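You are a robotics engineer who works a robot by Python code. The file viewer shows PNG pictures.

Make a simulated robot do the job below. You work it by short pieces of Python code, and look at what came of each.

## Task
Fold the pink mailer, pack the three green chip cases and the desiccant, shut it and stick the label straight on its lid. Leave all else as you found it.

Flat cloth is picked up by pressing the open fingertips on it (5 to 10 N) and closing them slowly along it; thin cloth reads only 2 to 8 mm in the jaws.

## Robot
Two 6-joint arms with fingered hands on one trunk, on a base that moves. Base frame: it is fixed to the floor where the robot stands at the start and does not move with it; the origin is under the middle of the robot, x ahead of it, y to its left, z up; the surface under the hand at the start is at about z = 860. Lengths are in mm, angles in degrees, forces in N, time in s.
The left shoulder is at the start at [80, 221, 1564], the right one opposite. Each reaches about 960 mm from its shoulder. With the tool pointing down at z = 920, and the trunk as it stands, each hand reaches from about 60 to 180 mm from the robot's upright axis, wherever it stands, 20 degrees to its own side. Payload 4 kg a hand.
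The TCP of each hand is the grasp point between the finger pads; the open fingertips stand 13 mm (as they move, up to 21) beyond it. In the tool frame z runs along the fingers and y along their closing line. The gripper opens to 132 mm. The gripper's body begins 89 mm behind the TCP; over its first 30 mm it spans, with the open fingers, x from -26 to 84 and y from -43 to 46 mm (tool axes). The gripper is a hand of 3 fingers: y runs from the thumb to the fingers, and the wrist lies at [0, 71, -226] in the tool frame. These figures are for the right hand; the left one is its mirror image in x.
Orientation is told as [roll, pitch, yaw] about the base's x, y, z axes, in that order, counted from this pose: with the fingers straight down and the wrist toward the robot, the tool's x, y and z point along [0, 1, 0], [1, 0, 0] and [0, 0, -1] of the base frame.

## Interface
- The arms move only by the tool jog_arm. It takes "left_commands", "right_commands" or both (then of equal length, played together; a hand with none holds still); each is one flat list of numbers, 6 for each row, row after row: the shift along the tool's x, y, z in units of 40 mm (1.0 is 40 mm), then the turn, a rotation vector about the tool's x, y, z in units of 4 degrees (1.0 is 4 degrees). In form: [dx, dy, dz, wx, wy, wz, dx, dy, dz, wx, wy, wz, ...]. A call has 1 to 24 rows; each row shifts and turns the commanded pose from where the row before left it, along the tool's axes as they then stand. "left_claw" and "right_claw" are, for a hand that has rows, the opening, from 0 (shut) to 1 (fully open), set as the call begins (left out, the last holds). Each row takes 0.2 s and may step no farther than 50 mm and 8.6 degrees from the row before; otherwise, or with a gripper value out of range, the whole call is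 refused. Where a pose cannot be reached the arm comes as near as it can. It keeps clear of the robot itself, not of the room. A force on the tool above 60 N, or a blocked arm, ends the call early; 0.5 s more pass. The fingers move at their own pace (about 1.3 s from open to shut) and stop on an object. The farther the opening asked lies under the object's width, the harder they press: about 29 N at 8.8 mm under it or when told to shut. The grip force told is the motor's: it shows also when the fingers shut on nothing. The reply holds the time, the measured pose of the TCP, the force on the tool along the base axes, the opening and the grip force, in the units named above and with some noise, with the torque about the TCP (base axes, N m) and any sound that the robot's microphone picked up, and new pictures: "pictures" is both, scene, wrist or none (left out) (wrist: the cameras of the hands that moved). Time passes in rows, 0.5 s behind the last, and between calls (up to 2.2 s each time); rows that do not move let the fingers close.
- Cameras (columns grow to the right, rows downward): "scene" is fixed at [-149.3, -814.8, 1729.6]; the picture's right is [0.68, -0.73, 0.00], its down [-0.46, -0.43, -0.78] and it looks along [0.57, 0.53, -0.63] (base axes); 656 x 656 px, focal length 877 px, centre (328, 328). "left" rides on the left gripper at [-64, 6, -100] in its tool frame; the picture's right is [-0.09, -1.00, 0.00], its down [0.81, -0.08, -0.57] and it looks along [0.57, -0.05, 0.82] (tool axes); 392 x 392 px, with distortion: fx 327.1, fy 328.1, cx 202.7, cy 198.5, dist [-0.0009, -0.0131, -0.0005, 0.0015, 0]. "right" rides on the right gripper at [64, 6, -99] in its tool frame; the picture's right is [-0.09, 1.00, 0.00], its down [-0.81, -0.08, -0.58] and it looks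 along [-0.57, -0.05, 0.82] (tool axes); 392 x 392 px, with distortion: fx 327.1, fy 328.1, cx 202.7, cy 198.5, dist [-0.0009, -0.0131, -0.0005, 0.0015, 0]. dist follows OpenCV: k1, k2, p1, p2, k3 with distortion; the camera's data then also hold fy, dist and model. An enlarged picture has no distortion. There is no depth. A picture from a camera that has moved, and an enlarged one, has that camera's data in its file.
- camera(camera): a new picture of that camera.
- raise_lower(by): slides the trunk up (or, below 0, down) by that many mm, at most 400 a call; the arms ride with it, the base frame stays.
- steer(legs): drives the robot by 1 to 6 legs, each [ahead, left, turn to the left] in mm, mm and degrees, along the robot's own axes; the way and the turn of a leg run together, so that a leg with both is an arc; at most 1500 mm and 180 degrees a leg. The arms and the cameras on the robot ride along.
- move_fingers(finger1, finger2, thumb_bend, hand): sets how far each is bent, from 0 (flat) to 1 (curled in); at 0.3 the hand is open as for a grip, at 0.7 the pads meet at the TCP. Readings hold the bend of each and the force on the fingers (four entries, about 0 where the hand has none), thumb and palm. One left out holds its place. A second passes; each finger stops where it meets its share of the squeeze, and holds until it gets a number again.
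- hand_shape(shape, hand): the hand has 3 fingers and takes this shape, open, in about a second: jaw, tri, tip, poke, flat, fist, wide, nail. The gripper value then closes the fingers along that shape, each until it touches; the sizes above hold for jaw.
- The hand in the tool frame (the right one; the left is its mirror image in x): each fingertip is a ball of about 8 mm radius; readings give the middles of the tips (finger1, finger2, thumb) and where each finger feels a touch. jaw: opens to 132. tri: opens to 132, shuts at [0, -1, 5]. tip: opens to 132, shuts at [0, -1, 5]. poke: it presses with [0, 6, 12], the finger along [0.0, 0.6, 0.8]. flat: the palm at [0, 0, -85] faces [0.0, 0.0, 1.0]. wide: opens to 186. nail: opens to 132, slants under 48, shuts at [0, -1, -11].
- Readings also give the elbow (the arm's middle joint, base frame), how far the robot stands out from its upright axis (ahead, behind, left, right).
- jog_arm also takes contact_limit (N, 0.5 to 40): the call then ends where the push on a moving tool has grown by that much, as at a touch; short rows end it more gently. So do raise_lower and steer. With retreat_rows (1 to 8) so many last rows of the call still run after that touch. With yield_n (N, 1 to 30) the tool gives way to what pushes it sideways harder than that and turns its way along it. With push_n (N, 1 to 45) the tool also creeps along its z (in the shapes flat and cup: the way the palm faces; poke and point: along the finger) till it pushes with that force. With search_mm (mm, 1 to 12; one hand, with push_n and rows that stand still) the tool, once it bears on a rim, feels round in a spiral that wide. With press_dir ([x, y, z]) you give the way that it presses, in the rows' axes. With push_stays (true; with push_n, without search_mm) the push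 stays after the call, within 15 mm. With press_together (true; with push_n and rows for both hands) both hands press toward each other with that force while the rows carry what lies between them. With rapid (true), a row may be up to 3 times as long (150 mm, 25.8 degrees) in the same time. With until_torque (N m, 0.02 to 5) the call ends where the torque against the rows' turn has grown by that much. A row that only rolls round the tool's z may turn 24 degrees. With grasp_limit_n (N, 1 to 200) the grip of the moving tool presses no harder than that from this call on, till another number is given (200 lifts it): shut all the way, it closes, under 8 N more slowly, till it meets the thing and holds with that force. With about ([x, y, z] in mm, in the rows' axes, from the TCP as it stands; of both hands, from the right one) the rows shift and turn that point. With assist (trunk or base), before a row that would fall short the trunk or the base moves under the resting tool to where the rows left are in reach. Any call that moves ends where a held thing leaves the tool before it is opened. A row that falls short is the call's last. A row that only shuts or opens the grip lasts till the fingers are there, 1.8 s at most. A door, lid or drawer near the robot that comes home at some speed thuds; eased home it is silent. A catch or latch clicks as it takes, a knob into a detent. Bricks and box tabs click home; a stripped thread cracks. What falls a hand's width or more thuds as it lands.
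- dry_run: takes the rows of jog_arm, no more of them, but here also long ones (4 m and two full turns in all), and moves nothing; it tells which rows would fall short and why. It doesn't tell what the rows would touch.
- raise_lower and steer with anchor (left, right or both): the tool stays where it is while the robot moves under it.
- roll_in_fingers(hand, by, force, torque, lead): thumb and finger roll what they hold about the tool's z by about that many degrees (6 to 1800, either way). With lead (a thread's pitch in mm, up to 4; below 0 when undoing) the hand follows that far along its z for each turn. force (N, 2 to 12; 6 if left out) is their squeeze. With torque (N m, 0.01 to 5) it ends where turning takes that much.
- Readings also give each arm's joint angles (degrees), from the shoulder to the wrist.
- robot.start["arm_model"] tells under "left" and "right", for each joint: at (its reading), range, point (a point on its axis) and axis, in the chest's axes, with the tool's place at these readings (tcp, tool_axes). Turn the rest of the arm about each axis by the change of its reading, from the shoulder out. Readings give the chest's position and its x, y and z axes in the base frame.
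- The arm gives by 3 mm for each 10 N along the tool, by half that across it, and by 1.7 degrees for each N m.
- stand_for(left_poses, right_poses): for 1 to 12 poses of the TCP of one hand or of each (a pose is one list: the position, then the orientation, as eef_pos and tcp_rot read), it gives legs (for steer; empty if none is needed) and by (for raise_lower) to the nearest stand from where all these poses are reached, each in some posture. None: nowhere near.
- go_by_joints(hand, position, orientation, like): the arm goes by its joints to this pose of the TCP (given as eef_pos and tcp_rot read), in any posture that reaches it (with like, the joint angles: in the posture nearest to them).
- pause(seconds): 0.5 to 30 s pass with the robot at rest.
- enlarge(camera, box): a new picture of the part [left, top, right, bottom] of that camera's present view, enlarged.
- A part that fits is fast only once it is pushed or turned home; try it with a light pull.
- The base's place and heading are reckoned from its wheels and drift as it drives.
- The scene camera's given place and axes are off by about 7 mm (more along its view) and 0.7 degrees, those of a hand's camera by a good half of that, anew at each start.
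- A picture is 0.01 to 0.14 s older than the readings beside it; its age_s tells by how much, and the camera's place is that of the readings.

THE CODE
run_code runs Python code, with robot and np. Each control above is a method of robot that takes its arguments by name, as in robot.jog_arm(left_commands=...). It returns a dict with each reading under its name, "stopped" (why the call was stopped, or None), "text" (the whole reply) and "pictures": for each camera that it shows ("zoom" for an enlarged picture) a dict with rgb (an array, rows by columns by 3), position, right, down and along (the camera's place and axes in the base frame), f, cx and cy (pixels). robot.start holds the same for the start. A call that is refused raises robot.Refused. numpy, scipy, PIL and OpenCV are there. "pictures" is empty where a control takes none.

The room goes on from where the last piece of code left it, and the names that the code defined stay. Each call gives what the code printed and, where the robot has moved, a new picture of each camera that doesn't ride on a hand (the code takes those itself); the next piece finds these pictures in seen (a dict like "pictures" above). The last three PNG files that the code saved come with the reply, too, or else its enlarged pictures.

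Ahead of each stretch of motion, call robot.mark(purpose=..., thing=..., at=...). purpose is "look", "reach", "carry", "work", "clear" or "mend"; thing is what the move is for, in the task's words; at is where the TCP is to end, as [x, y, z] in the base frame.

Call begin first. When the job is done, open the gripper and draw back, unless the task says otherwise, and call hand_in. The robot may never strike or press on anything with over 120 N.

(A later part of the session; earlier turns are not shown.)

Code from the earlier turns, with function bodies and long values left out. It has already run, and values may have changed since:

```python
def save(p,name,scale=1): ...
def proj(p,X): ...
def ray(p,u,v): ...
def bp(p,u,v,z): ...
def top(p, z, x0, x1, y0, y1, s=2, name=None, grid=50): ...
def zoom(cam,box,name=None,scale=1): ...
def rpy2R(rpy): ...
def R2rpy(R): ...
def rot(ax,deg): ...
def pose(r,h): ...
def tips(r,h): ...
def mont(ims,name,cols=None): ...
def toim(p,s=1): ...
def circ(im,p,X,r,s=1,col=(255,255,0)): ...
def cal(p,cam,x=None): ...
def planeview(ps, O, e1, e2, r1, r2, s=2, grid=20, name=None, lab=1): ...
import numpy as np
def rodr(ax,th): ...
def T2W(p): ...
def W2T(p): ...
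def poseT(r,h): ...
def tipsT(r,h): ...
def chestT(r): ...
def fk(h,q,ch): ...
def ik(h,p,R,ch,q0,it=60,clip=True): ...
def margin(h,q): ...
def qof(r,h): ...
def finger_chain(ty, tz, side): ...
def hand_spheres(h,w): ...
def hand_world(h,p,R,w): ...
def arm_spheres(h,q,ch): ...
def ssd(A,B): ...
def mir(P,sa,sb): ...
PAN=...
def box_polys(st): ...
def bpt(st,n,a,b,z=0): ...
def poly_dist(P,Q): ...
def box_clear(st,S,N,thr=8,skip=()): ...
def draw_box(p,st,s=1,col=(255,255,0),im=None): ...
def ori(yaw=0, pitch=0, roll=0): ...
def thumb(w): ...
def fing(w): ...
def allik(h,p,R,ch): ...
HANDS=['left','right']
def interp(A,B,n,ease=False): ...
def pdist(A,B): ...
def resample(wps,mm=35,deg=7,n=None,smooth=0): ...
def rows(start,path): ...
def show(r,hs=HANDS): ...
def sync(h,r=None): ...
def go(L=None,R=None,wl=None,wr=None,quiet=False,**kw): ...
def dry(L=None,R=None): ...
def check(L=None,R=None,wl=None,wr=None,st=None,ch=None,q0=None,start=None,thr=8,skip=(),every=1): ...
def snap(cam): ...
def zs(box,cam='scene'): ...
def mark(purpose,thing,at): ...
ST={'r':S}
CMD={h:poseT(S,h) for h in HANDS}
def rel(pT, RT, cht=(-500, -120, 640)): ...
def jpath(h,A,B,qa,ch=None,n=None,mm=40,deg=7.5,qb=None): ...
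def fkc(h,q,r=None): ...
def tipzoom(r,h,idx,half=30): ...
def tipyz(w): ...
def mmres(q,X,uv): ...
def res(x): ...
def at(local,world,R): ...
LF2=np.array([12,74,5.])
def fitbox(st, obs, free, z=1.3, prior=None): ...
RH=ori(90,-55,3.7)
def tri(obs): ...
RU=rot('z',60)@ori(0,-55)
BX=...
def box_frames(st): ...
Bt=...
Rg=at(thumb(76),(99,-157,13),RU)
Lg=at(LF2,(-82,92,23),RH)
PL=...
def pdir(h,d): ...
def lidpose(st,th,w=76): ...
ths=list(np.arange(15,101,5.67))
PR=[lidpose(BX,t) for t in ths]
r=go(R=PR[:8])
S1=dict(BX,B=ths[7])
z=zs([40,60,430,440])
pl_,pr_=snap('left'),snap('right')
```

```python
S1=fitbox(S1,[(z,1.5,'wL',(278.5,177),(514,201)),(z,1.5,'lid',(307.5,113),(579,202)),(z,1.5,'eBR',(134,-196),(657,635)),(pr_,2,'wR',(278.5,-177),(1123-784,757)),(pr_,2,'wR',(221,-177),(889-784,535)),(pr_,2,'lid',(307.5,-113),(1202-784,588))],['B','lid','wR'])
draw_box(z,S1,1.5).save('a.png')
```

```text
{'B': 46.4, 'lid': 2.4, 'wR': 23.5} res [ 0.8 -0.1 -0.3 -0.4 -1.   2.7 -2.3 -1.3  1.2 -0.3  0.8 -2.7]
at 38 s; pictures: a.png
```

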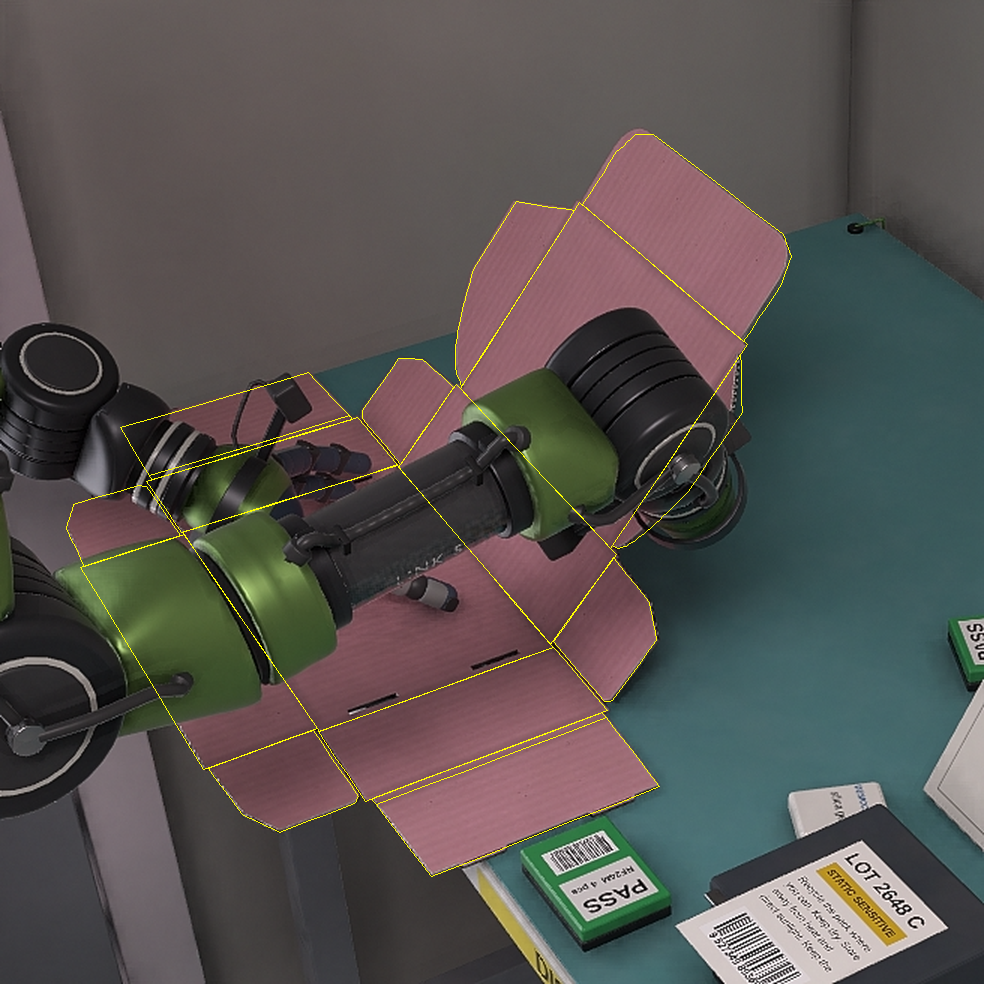

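```python
ths2=list(np.linspace(ths[7],114,11)[1:])
PR=[lidpose(BX,t) for t in ths2]
check(None,PR,132,76,st=[dict(BX,B=t-8,lid=3,wR=25) for t in ths2],thr=25,skip=('base','oL','F'),every=3)
mark('work','pink mailer',PR[-1][0])
r=go(R=PR); print(tipsT(r,'right').round(1))
S1=dict(S1,B=105)
z=zs([40,60,430,440]); draw_box(z,S1,1.5).save('a.png')
pl_,pr_=snap('left'),snap('right'); mont([draw_box(p,S1,2) for p in (pl_,pr_)],'b.png')
```

```text
0 | l [-75  16  14] q[ -6 -24  95  67 -36  29] tab-2 | r [  25 -132  154] q[ -5   1  96  24 -66 -92] r{lid: (thtip, 16.7), wR: (thtip, -3.5)} 
 3 | r [ -22 -131  168] q[  -6   -7  105   27  -60 -103] r{lid: (thtip, 14.9), wR: (thtip, -4.4)} 
 6 | r [ -70 -131  167] q[  -7  -17  111   31  -46 -111] r{lid: (thtip, 14.9), wR: (thtip, -4.4)} 
 9 l{B: (f1tip, 17.7)} | r [-116 -130  152] q[  -9  -26  111   43  -29 -127] r{lid: (thtip, 14.9), wR: (thtip, -4.4)} 
t 40.7 stopped: None {}
  left p [-74.9  16.4  17.2] rpy [-55.9  -3.3  90.1] dcmd [0.1 0.1 3. ] [-0.4 -0.9  0.1] F [-0.6  1.3 15.7] M [-0.26 -0.04  0.03] w 131.7 gf 0.1 ff [0.0, 6.1, 0.0, 0.0, 9.0, 0.0] q [ -6. -25.  96.  68. -36.  28.]
  right p [-115.1 -129.8  151.5] rpy [-76.8 -24.2 154.6] dcmd [ 1.1  0.6 -0.4] [-0.  -0.3  0. ] F [ 0.6 -0.2  0.2] M [-0.05 -0.01  0.02] w 76.7 gf 0.0 ff [0.1, 0.1, 0.0, 0.0, 1.5, 0.0] q [  -9.  -27.  111.   44.  -28. -128.]
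  extra {'left_still pressing with': 16, 'left_touch': [None, [15.9, 78.7, 11.0], [4.9, -82.8, 10.4]], 'right_touch': [None, None, [6.5, -42.0, 4.8]], "right joints allow a turn about the tool's z of": [330.0, -10.0]}
[[-155.3 -108.2  158.6]
 [-145.  -107.6  179.9]
 [ -73.5 -144.5  130.4]]
at 41 s; pictures: scene, a.png, b.png
```

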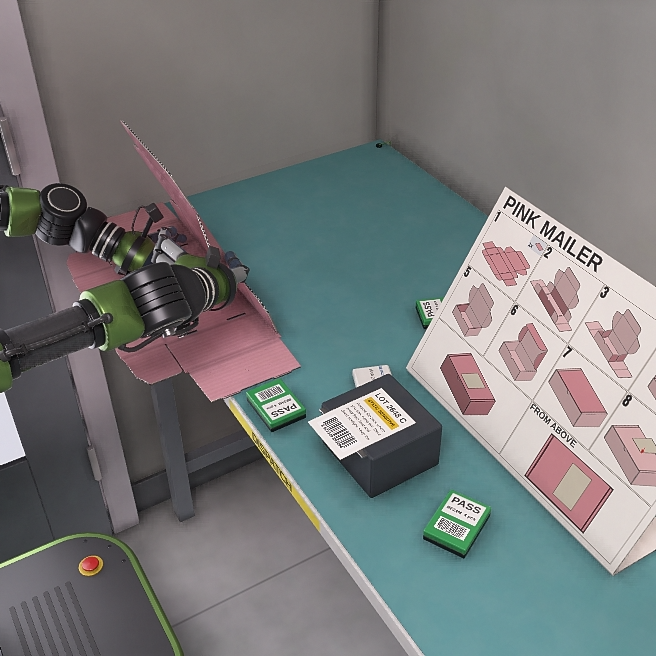

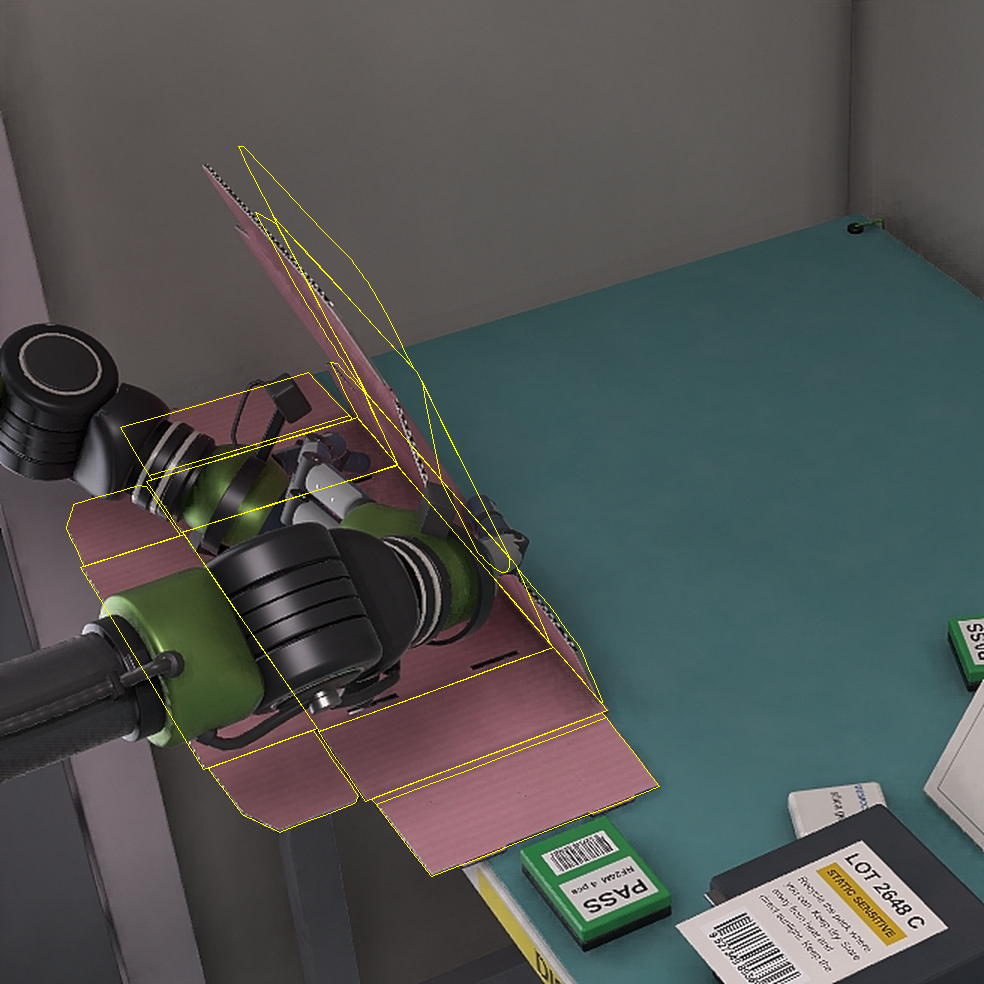

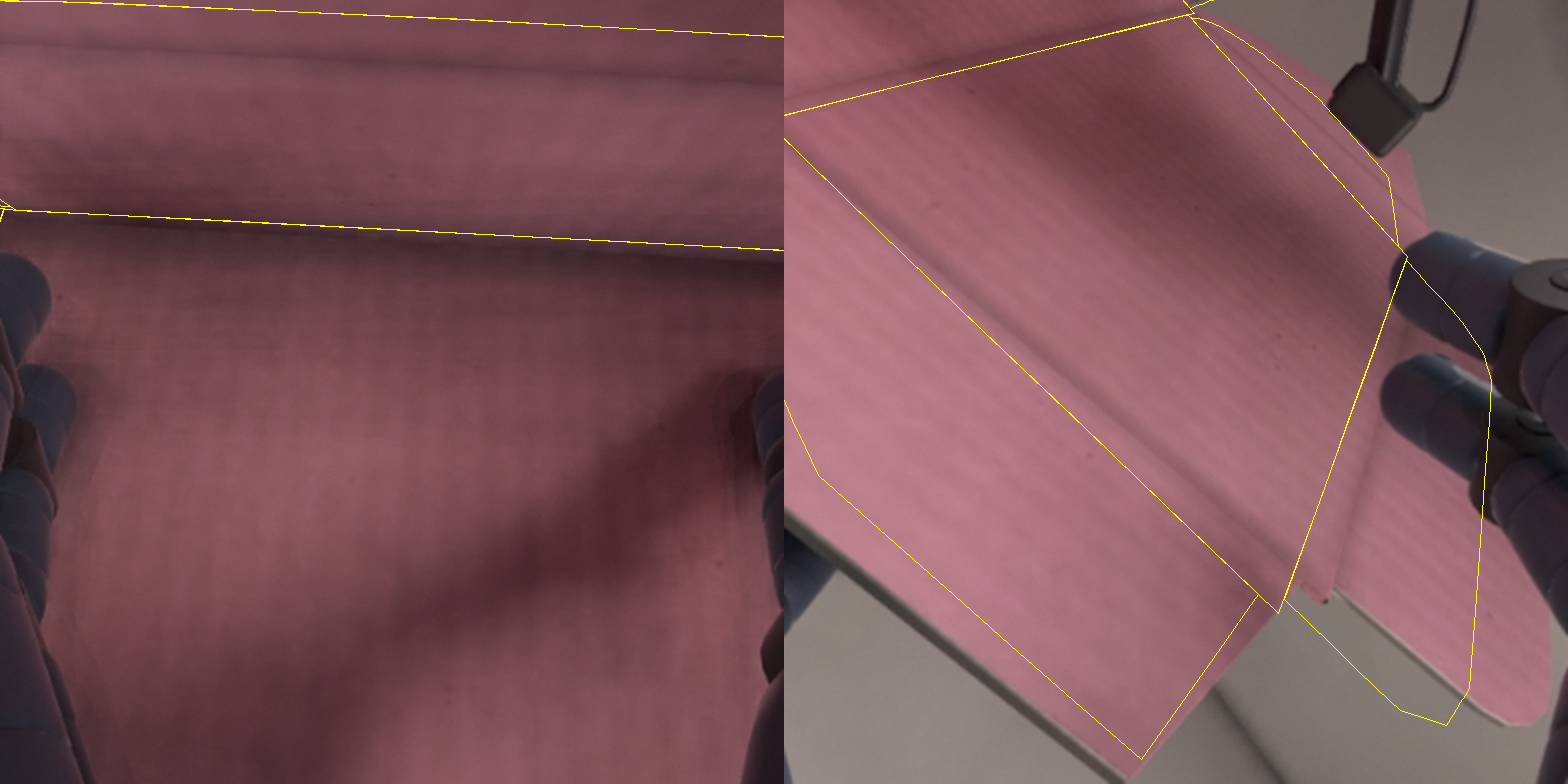

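```python
S1=fitbox(S1,[(z,1.5,'wL',(278.5,177),(236,227)),(pr_,2,'wR',(278.5,-177),(1130-784,776)),(pr_,2,'lid',(307.5,-113),(1327-784,602)),(pr_,2,'lid',(152.6,113),(1198-784,14))],['B','lid','wR'])
PR=[lidpose(BX,t) for t in (109,103,97,91,86,82)]
mark('clear','pink mailer',PR[-1][0])
r=go(R=PR); print(tipsT(r,'right').round(1))
S1=dict(S1,B=90)
z=zs([40,60,430,440]); draw_box(z,S1,1.5).save('a.png')
pl_,pr_=snap('left'),snap('right'); mont([draw_box(p,S1,2) for p in (pl_,pr_)],'b.png')
```

```text
{'B': 106.1, 'lid': 6.7, 'wR': 11.9} res [ 0.7 -2.  -0.1 -0.1  1.  -2.7 -3.5 -2.4]
t 43.4 stopped: None {}
  left p [-74.7  16.1  17.1] rpy [-55.8  -3.4  90.2] dcmd [ 0.2 -0.1  2.9] [-0.3 -0.8  0.2] F [-0.1  1.8 16.7] M [-0.24 -0.06  0.06] w 130.4 gf 0.1 ff [0.0, 7.1, 0.0, 0.1, 9.5, 0.1] q [ -7. -25.  96.  68. -35.  28.]
  right p [ -31.1 -130.4  169.1] rpy [-66.1 -41.5 148.3] dcmd [0.1 0.5 0.4] [ 0.2 -0.  -0.4] F [ 0.8 -0.2 -0.2] M [-0.03 -0.01  0.01] w 73.9 gf 0.1 ff [0.1, 0.1, 0.0, 0.1, 0.7, 0.0] q [  -6.  -10.  108.   28.  -57. -103.]
  extra {'left_still pressing with': 16, 'left_touch': [None, [16.1, 79.4, 11.1], [4.8, -83.7, 8.7]], 'right_touch': [None, None, [5.7, -40.5, 2.9]], "right joints allow a turn about the tool's z of": [110.0, -40.0]}
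[[ -66.5 -108.7  189.3]
 [ -49.7 -108.2  205.9]
 [  -0.  -144.9  136.6]]
at 43 s; pictures: scene, a.png, b.png
```

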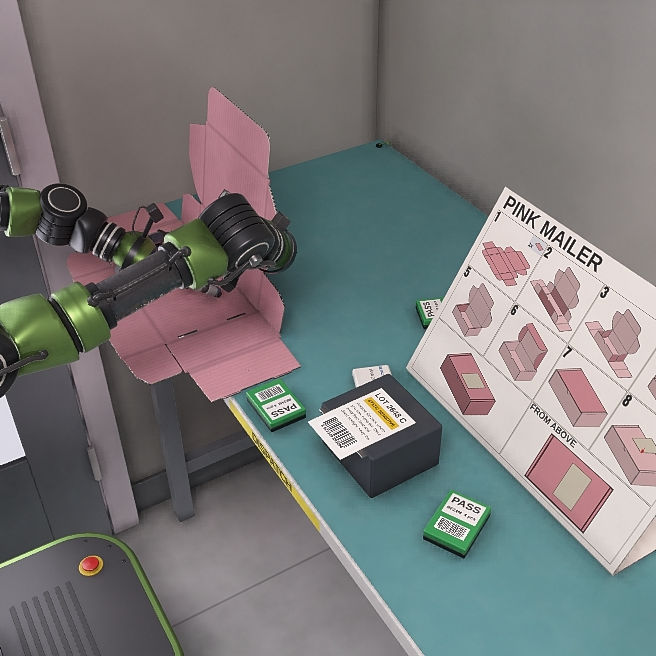

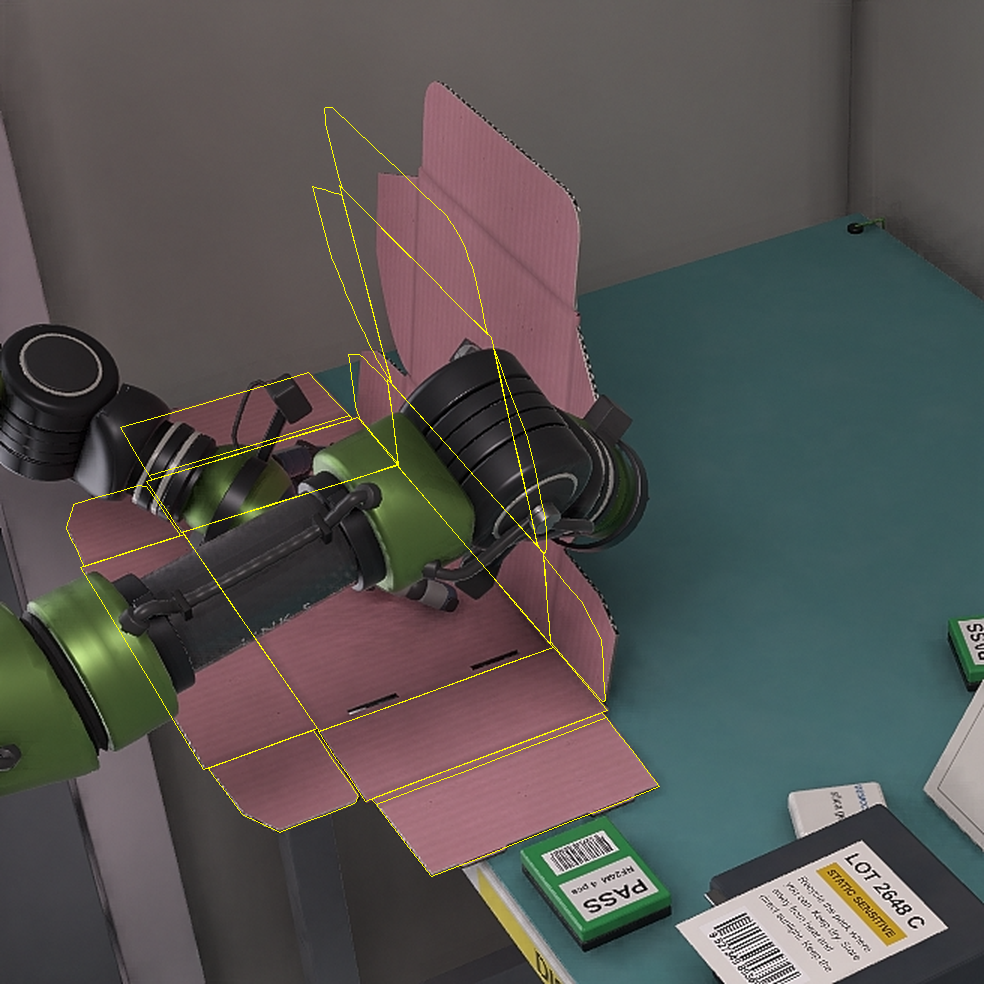

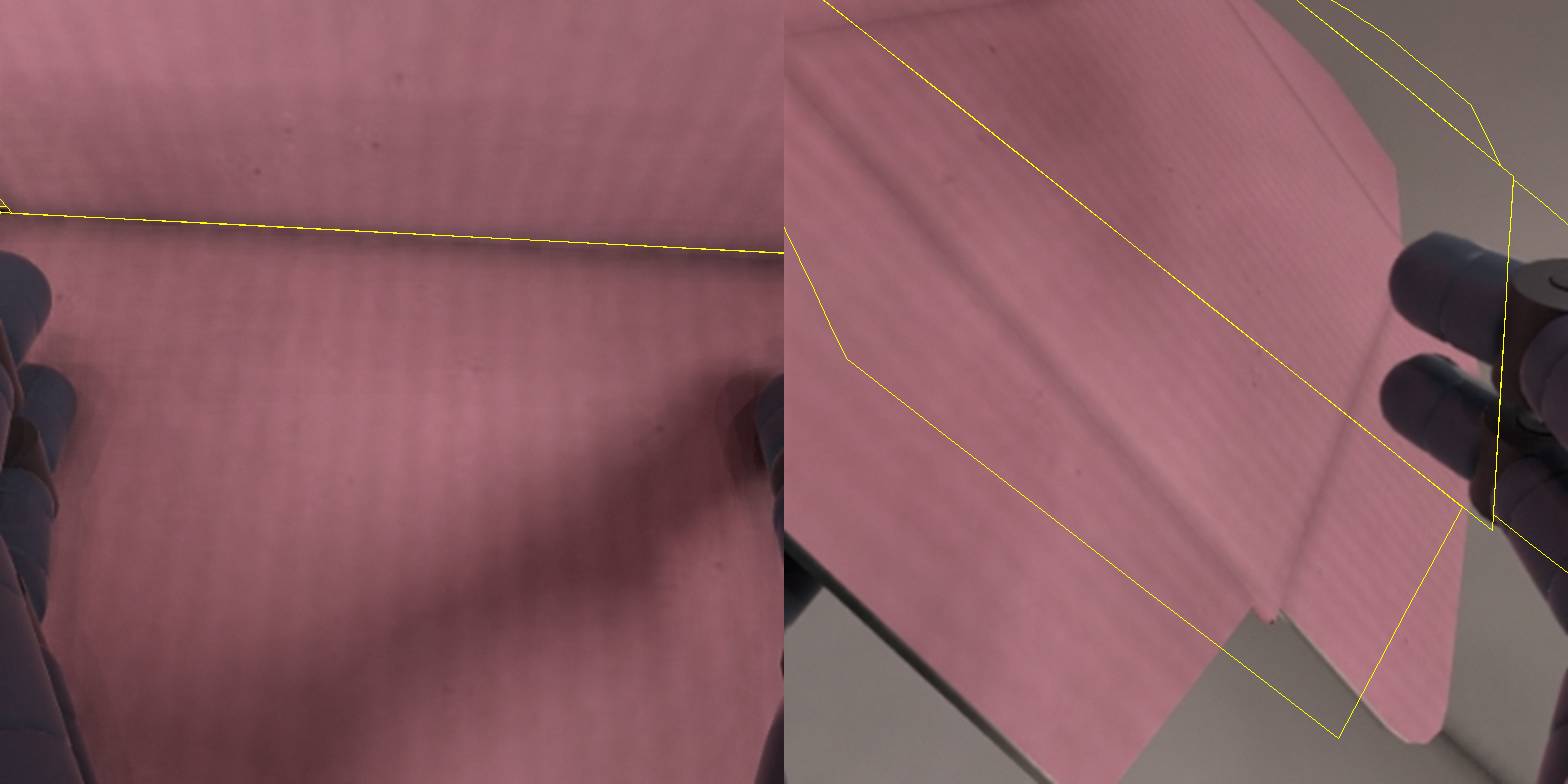

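```python
S1=fitbox(S1,[(z,1.5,'wL',(278.5,177),(378,173)),(z,1.5,'lid',(307.5,113),(419,175)),(z,1.5,'eBR',(134,-196),(618,632)),(pr_,2,'lid',(307.5,-113),(1272-784,623))],['B','lid'])
PR=[lidpose(BX,t) for t in (76,70,64,58)]
r=go(R=PR); print(tipsT(r,'right').round(1))
S1=dict(S1,B=60)
z=zs([40,60,430,440]); draw_box(z,S1,1.5).save('a.png')
pr_=snap('right'); draw_box(pr_,S1,2).save('b.png')
```

```text
{'B': 76.6, 'lid': 5.1} res [ 1.  -0.3  0.2 -4.7  0.1  2.4  1.8 -2.8]
t 44.9 stopped: None {}
  left p [-74.8  16.5  17.2] rpy [-55.9  -3.3  90.2] dcmd [0.1 0.2 3. ] [-0.4 -0.9  0.2] F [ 0.2  2.  16. ] M [-0.29 -0.06  0.01] w 131.3 gf 0.0 ff [0.0, 6.0, 0.0, 0.0, 9.4, 0.0] q [ -6. -25.  97.  68. -35.  28.]
  right p [  31.7 -131.9  148.7] rpy [-54.8 -54.  133.6] dcmd [ 0.6 -0.1 -1.7] [ 0.2 -0.  -0.1] F [ 0.5 -0.3 -0.2] M [-0.01 -0.    0.03] w 74.3 gf 0.0 ff [0.0, 0.1, 0.0, 0.0, 0.4, 0.0] q [ -6.   2.  96.  24. -67. -90.]
  extra {'left_still pressing with': 16, 'left_touch': [None, [16.1, 78.5, 11.4], [5.3, -83.0, 10.1]], 'right_touch': [None, None, [5.3, -45.7, -24.0]], "right joints allow a turn about the tool's z of": [290.0, -60.0]}
[[   5.  -107.6  177.5]
 [  25.4 -109.6  189.5]
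 [  51.9 -148.   109.2]]
at 45 s; pictures: scene, a.png, b.png
```

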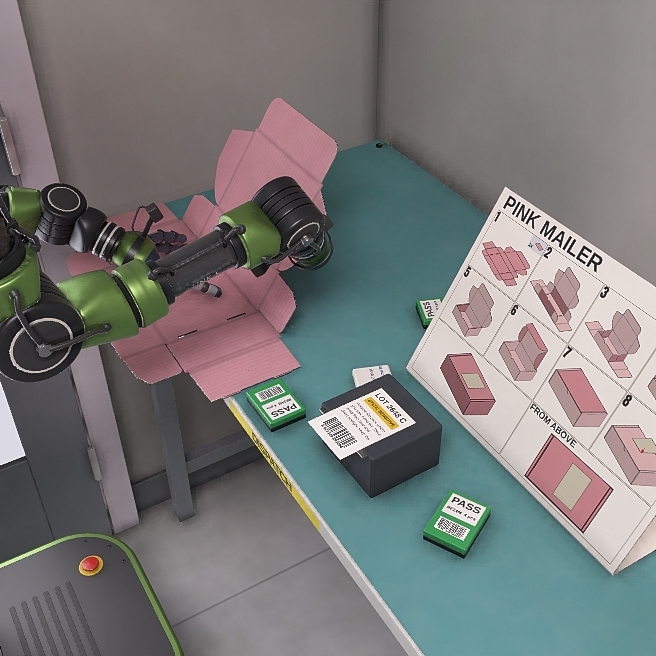

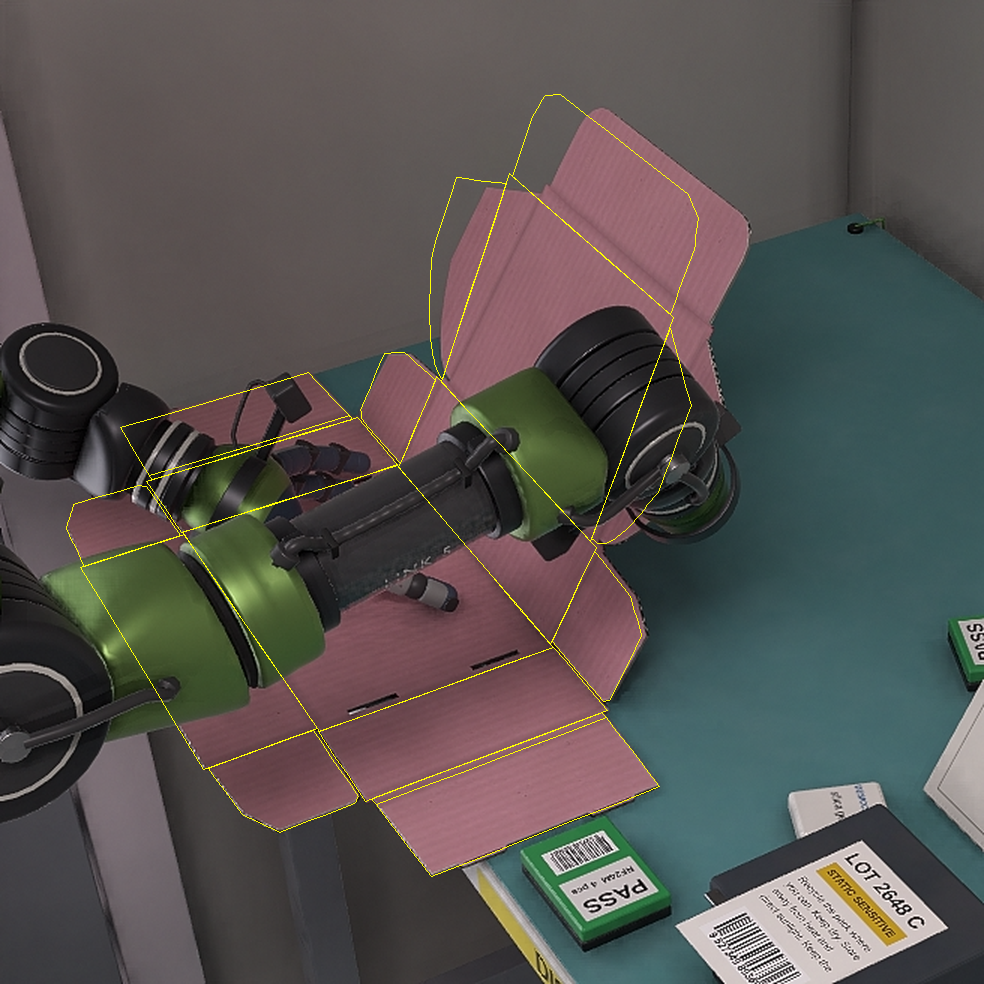

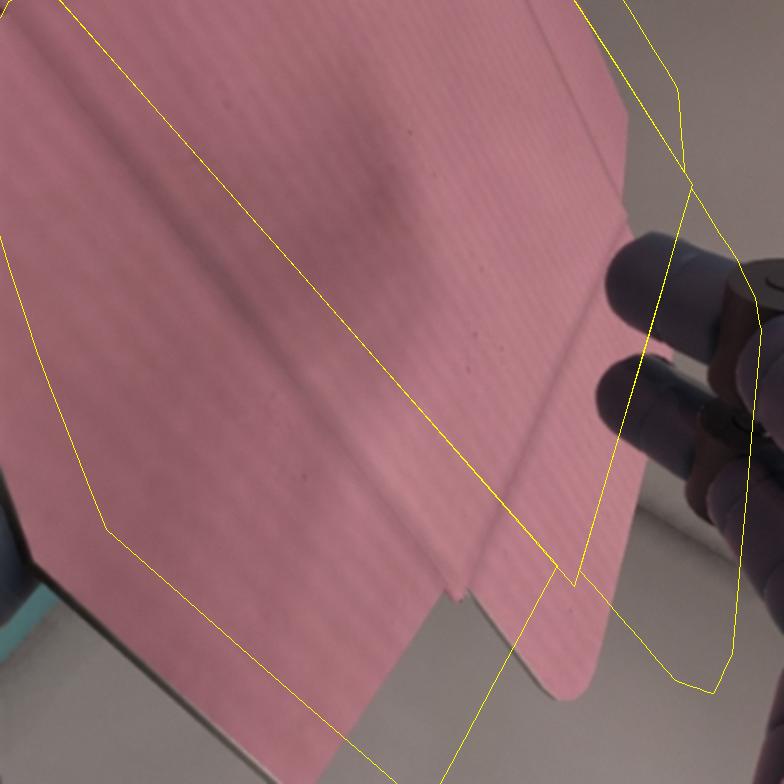

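```python
S1=fitbox(S1,[(z,1.5,'wL',(278.5,177),(487,188)),(z,1.5,'lid',(307.5,113),(546,185)),(z,1.5,'eBR',(134,-196),(648,632)),(pr_,2,'lid',(307.5,-113),(458,602)),(pr_,2,'wR',(221,-177),(35,560))],['B','lid','wR'])
sync('right')
RF=ori(165); Rhold=(np.array([-95,-243,16.5]),RF)
p,R=CMD['right']; p1=p+[5,-62,0]
Rhov=(Rhold[0]+[0,0,14],RF)
PR=resample([(p,R),(p1,R)],n=3)+resample([(p1,R),(p1+[-25,-45,-5],interp((p,R),Rhov,4)[0][1]),(Rhov[0]+[10,-5,50],interp((p,R),Rhov,10)[8][1]),Rhov],n=13,smooth=8)
p,R=CMD['left']; RV=ori(90,-5)
Lg=(np.array([165,-15,275.]),RV)
PL=[(p,R),(p+[0,0,4],R)]+resample([(p+[0,0,4],R),(p+[0,0,45],R),(np.array([20,0,190.]),ori(90,-35)),Lg],n=14,smooth=8)
Srest=dict(S1,B=45)
check(PL,PR,80,76,st=[S1]*3+[Srest],thr=20,skip=('base','F')); dry(PL,PR)
print(bpt(Srest,'tuck',374.5,0),bpt(dict(Srest,B=52),'tuck',374.5,0))
```

```text
{'B': 53.5, 'lid': 2.7, 'wR': 5.1} res [ 0.6 -0.4  0.6  0.4 -0.2  2.9  3.1 -2.5  0.1  0.3]
 0 | l [-75  16  14] q[ -7 -24  96  66 -36  29] tab-4 | r [  33 -153  149] q[ -2   2  95  26 -68 -93] r{wR: (th, -0.3)} 
 1 | l [-75  16  18] q[ -7 -25  96  66 -36  30] tab0 | r [  35 -173  149] q[  1   3  94  27 -69 -96] r{wR: (thtip, 4.2)} 
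 2 | l [-75  16  45] q[ -7 -26 102  61 -38  37] | r [  37 -194  149] q[  4   3  94  28 -70 -99] r{wR: (thtip, 19.0)} 
 3 | l [-67  15  70] q[ -6 -26 107  54 -42  45] | r [  29 -208  147] q[   4    3   96   25  -73 -104] 
 4 | l [-52  12  91] q[ -6 -23 111  48 -48  55] | r [  21 -222  146] q[   5    3   98   22  -76 -109] 
 5 | l [-36  10 112] q[ -6 -20 114  44 -54  64] | r [  13 -236  144] q[   5    3   99   19  -77 -115] 
 6 | l [-21   7 134] q[ -5 -16 116  41 -61  71] | r [   3 -240  138] q[   4    3  101   16  -78 -119] 
 7 | l [ -5   4 155] q[ -5 -12 117  39 -68  77] | r [  -9 -241  130] q[   2    2  103   12  -78 -123] 
 8 | l [ 10   2 176] q[ -5  -7 117  38 -74  83] | r [ -20 -242  123] q[   0    0  105    8  -77 -126] 
 9 | l [ 29  -1 195] q[ -5  -1 116  38 -81  88] | r [ -32 -243  115] q[  -2   -1  107    4  -77 -130] 
10 | l [ 51  -3 208] q[ -5   6 112  38 -87  93] | r [ -44 -244  108] q[  -5   -3  108   -1  -76 -133] 
11 | l [ 74  -6 222] q[ -4  13 107  38 -92  97] | r [ -55 -245  100] q[  -8   -4  109   -5  -74 -135] 
12 | l [ 97  -8 235] q[ -4  19 100  39 -96 100] | r [ -67 -246   92] q[ -11   -6  110  -10  -73 -138] 
13 | l [119 -10 248] q[ -4  26  93  39 -99 103] | r [ -78 -247   85] q[ -14   -8  111  -14  -71 -139] 
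14 | l [142 -13 262] q[  -4   33   84   40 -101  105] | r [ -88 -246   65] q[ -18  -10  109  -20  -67 -140] 
15 | l [165 -15 275] q[  -4   40   74   41 -102  106] | r [ -95 -243   30] q[ -22  -11  104  -26  -62 -137] r{oR: (f2tip, 18.5), sR: (f2tip, 15.9), iR: (f1tip, 14.4)} 
every row is in reach
left fingertips at the last pose, as now bent (base frame): [[825.0, 166.0, 1129.0], [802.0, 172.0, 1127.0], [773.0, 26.0, 1129.0]]
right fingertips at the last pose, as now bent (base frame): [[436.0, -36.0, 887.0], [448.0, -16.0, 887.0], [521.0, -73.0, 888.0]]
[171.49  -9.51 216.97] [143.72  -9.34 239.81]
at 45 s; pictures: scene
```

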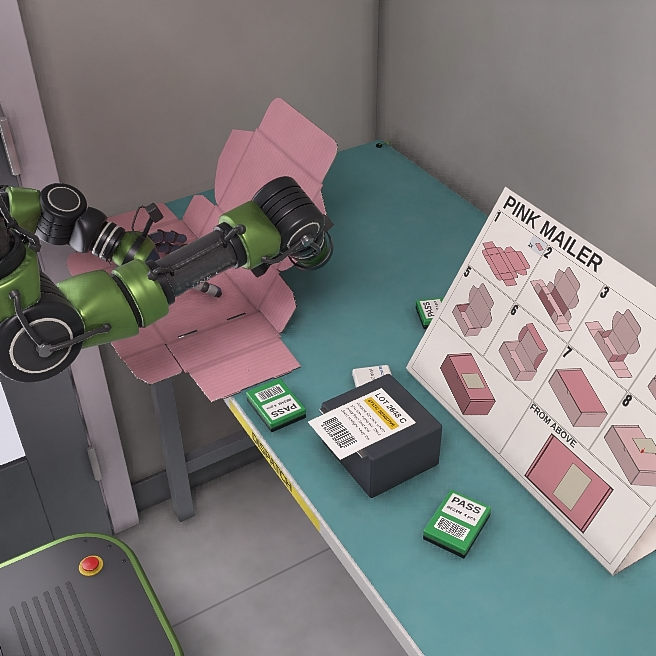

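```python
p,R=CMD['left']
PL=[(p,R),(p+[0,0,4],R)]+resample([(p+[0,0,4],R),(p+[0,0,45],R),(np.array([20,0,220.]),ori(90,-35)),Lg],n=14,smooth=12)
mark('reach','pink mailer',Lg[0])
r=go(PL,PR,wl=80)
for h in HANDS: print(h,tipsT(r,h).round(1).tolist())
z=zs([40,60,430,440]); draw_box(z,Srest,1.5).save('a.png')
pl_,pr_=snap('left'),snap('right'); mont([draw_box(p,Srest,2) for p in (pl_,pr_)],'b.png')
```

```text
t 48.8 stopped: None {}
  left p [163.4 -14.4 271.3] rpy [-5.3 -0.5 89.7] dcmd [-1.6  0.6 -3.7] [ 0.5 -0.3 -0.3] F [-0.5  0.1 -0.3] M [ 0.03 -0.01  0.  ] w 79.0 gf 0.1 ff [0.0, 0.0, 0.0, 0.0, 0.0, 0.0] q [  -4.   39.   77.   40. -104.  107.]
  right p [ -94.6 -241.5   33.3] rpy [  0.2   0.  165.1] dcmd [0.4 1.5 2.8] [-0.2  0.1  0.1] F [ 1.4  0.7 -0.1] M [ 0.02 -0.   -0.01] w 74.3 gf 0.0 ff [0.1, 0.0, 0.1, 0.1, 0.1, 0.0] q [ -23.  -12.  106.  -26.  -63. -137.]
  extra {"left joints allow a turn about the tool's z of": [20.0, -70.0], "right joints allow a turn about the tool's z of": [80.0, -20.0]}
left [[176.0, 34.1, 268.1], [151.7, 34.6, 265.6], [163.4, -63.2, 267.2]]
right [[-140.5, -241.1, 28.3], [-134.9, -218.1, 28.7], [-49.2, -253.6, 28.9]]
at 49 s; pictures: scene, a.png, b.png
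```

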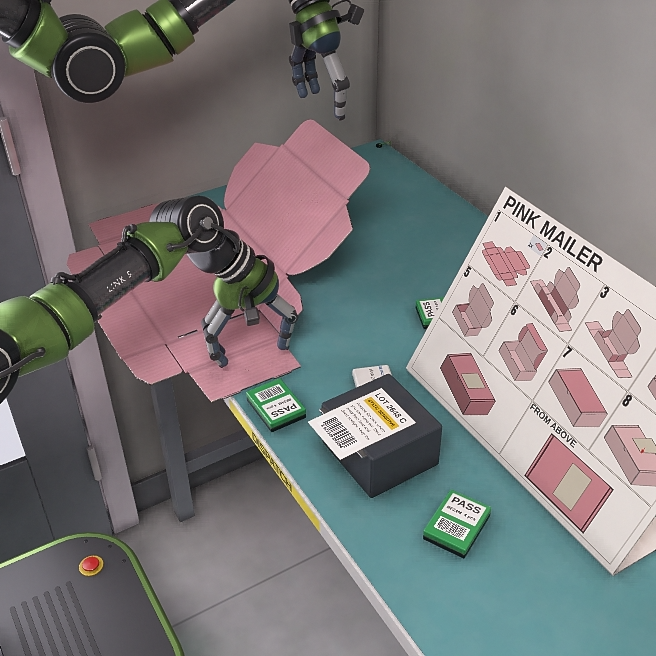

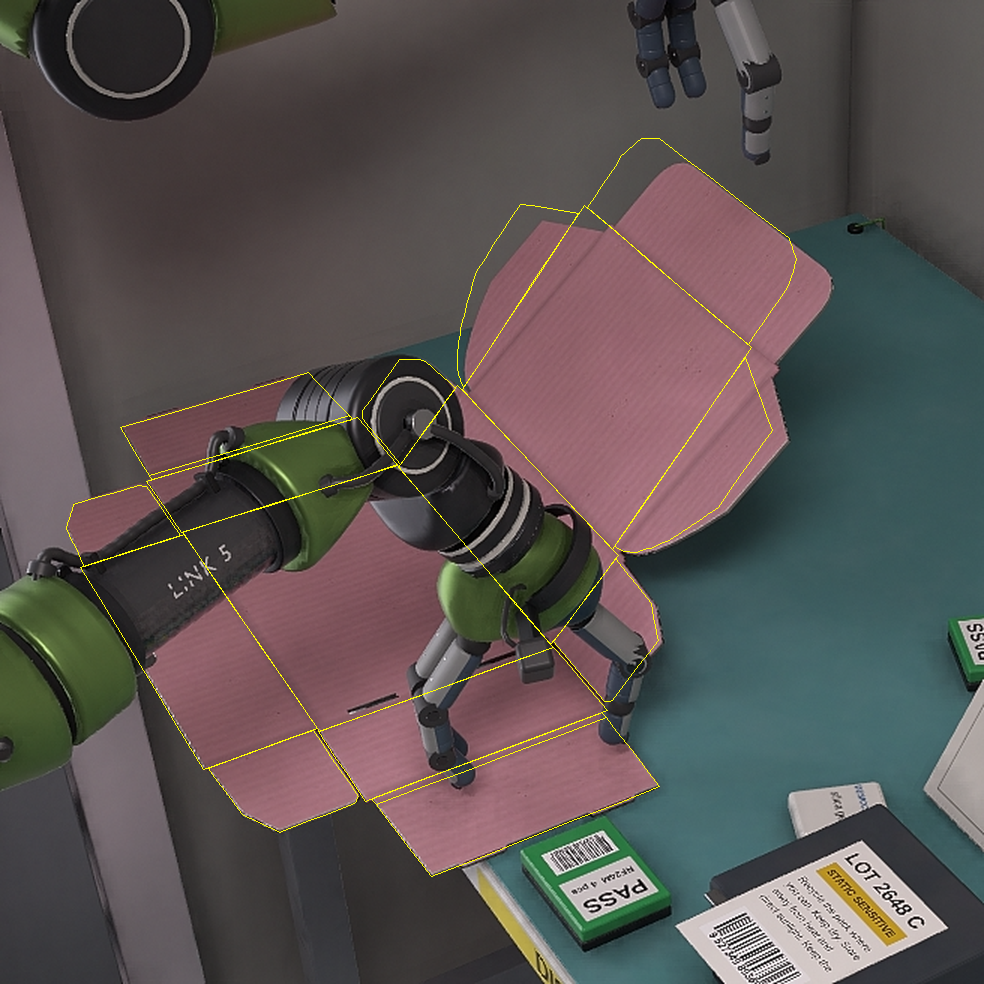

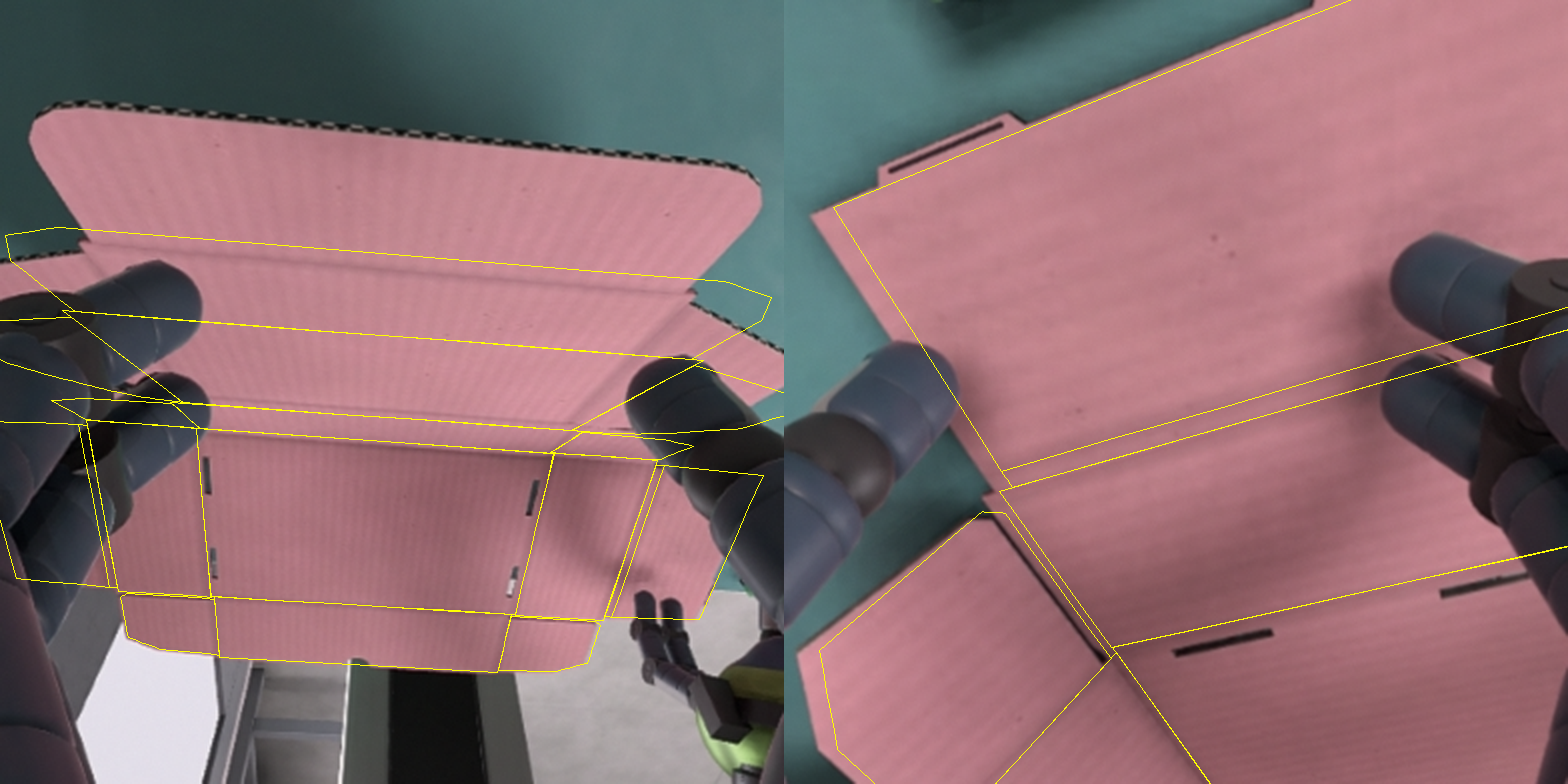

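```python
Srest=fitbox(Srest,[(z,1.5,'wL',(278.5,177),(543,221)),(z,1.5,'lid',(307.5,113),(607,228)),(z,1.5,'lid',(307.5,-113),(779,370)),(z,1.5,'wR',(278.5,-177),(788,440)),(z,1.5,'eBR',(134,-196),(662,640)),(pl_,2,'lid',(307.5,113),(80,242)),(pl_,2,'lid',(307.5,-113),(695,291)),(pr_,2,'eBR',(134,-196),(799-784,652))],['B','lid','wR'])
print(bpt(Srest,'tuck',374.5,0))
for h in HANDS: sync(h)
RV=ori(100,-5); LF=np.array([12,48,5.])
def hook(th):
    s=dict(Srest,B=th,lid=2.5)
    if th<=110:
        e=bpt(s,'tuck',374.5,35); t=np.radians(th+2)
        c=e+np.array([11+ (22/np.tan(t) if th>90 else 0)*-1*(-1 if th>90 else 0),0,-22]) if False else e+np.array([11+(2 if th<90 else 22*np.tan(np.radians(th-88))),0,-22])
        return c
    r=np.interp(th,[110,120,135,150,168],[272,205,150,122,112])
    return bpt(s,'lid',80+r,35,-10)
TH=[40,46,52,58,64,70,76,82,88,94,100,105,110,115,120,127,135,143,151,158,164]
PL=[at(LF,hook(t),RV) for t in TH]
P0L=at(LF,hook(Srest['B'])+[7,0,0],RV)
PRh=[(np.array([-95,-243,14.]),RF)]
check([P0L]+PL,PRh,80,76,st=[dict(Srest,B=t) for t in [Srest['B']]+TH],thr=12,skip=('base','F','oR','sR','iR'));
dry([P0L]+PL,PRh)
print([round(pdist(a,b)[0]) for a,b in zip(PL[:-1],PL[1:])])
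```

```text
{'B': 42.3, 'lid': -4.1, 'wR': 11.0} res [-0.7 -0.7  2.4 -2.2 -0.5 -1.4  0.6 -0.7 -1.5  0.9 -0.5 -1.3  1.2 -0.7  5.3 -1.2]
[199.04  -9.68 187.46]
 0 | l [222 -20 191] q[ -4  46  49  39 -81 102] l{tuck: (f2, -7.2)} | r [ -95 -243   14] q[ -22  -11  101  -27  -60 -136] tab1 
 1 | l [223 -20 183] q[ -4  47  47  39 -80 101] l{tuck: (f2tip, -9.6)} | r [ -95 -243   14] q[ -22  -11  101  -27  -60 -136] tab1 
 2 | l [201 -20 205] q[ -4  42  60  38 -86 106] l{tuck: (f2tip, -9.4)} | r [ -95 -243   14] q[ -22  -11  101  -27  -60 -136] tab1 
 3 | l [177 -20 224] q[ -5  38  70  38 -91 110] l{tuck: (f2tip, -8.8)} | r [ -95 -243   14] q[ -22  -11  101  -27  -60 -136] tab1 
 4 | l [152 -19 241] q[ -5  34  79  38 -95 113] l{tuck: (f2tip, -7.8)} | r [ -95 -243   14] q[ -22  -11  101  -27  -60 -136] tab1 
 5 | l [124 -19 255] q[ -5  31  88  38 -99 117] l{tuck: (f2tip, -6.6)} | r [ -95 -243   14] q[ -22  -11  101  -27  -60 -136] tab1 
 6 | l [ 95 -19 266] q[  -5   28   95   39 -102  119] l{tuck: (f2tip, -5.2)} | r [ -95 -243   14] q[ -22  -11  101  -27  -60 -136] tab1 
 7 | l [ 66 -19 274] q[  -6   24  102   39 -105  122] l{tuck: (f2tip, -3.5)} | r [ -95 -243   14] q[ -22  -11  101  -27  -60 -136] tab1 
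 8 | l [ 35 -19 279] q[  -6   21  109   40 -107  124] l{tuck: (f2tip, -1.7)} | r [ -95 -243   14] q[ -22  -11  101  -27  -60 -136] tab1 
 9 | l [  4 -18 281] q[  -6   17  115   40 -109  126] l{tuck: (f1, -2.2)} | r [ -95 -243   14] q[ -22  -11  101  -27  -60 -136] tab1 
10 | l [-26 -18 279] q[  -7   13  121   40 -110  128] l{tuck: (f1, -2.2)} | r [ -95 -243   14] q[ -22  -11  101  -27  -60 -136] tab1 
11 | l [-54 -18 274] q[  -7    9  125   40 -110  128] l{tuck: (f1, -0.7)} | r [ -95 -243   14] q[ -22  -11  101  -27  -60 -136] tab1 
12 | l [-77 -18 268] q[  -8    5  129   40 -110  129] l{tuck: (f2, -0.5)} | r [ -95 -243   14] q[ -22  -11  101  -27  -60 -136] tab1 
13 | l [-99 -18 259] q[  -8    2  132   39 -109  128] l{tuck: (f2, -2.8)} | r [ -95 -243   14] q[ -22  -11  101  -27  -60 -136] tab1 
14 | l [-108  -18  226] q[  -9   -3  130   38 -104  124] l{lid: (f2tip, 4.6), tuck: (f2, -11.0)} | r [ -95 -243   14] q[ -22  -11  101  -27  -60 -136] tab1 
15 | l [-108  -18  188] q[ -9  -6 126  37 -98 120] l{lid: (f2, -9.8), tuck: (f2, -8.2)} | r [ -95 -243   14] q[ -22  -11  101  -27  -60 -136] tab1 
16 | l [-113  -18  155] q[ -9  -9 123  37 -93 117] l{lid: (f2, -10.3), tuck: (f2, 7.2)} | r [ -95 -243   14] q[ -22  -11  101  -27  -60 -136] tab1 
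17 | l [-111  -18  119] q[ -9 -10 118  37 -88 113] l{lid: (f2tip, -8.6)} | r [ -95 -243   14] q[ -22  -11  101  -27  -60 -136] tab1 
18 | l [-113  -18   95] q[ -9 -11 115  37 -85 110] l{lid: (f2tip, -6.9)} | r [ -95 -243   14] q[ -22  -11  101  -27  -60 -136] tab1 
19 | l [-112  -18   74] q[ -9 -11 111  37 -82 108] l{lid: (f2tip, -5.3)} | r [ -95 -243   14] q[ -22  -11  101  -27  -60 -136] tab1 
20 | l [-116  -18   60] q[ -9 -12 109  37 -80 107] l{lid: (f2tip, -4.9)} | r [ -95 -243   14] q[ -22  -11  101  -27  -60 -136] tab1 
21 | l [-117  -18   48] q[ -9 -12 108  37 -78 106] l{lid: (f2tip, -4.5)} | r [ -95 -243   14] q[ -22  -11  101  -27  -60 -136] tab1 
every row is in reach
left fingertips at the last pose, as now bent (base frame): [[539.0, 216.0, 904.0], [515.0, 218.0, 902.0], [517.0, 121.0, 906.0]]
right fingertips at the last pose, as now bent (base frame): [[435.0, -37.0, 868.0], [447.0, -17.0, 868.0], [520.0, -75.0, 869.0]]
[31, 31, 31, 31, 31, 31, 31, 31, 31, 28, 24, 24, 35, 38, 34, 36, 24, 21, 15, 12]
at 49 s; pictures: scene
```

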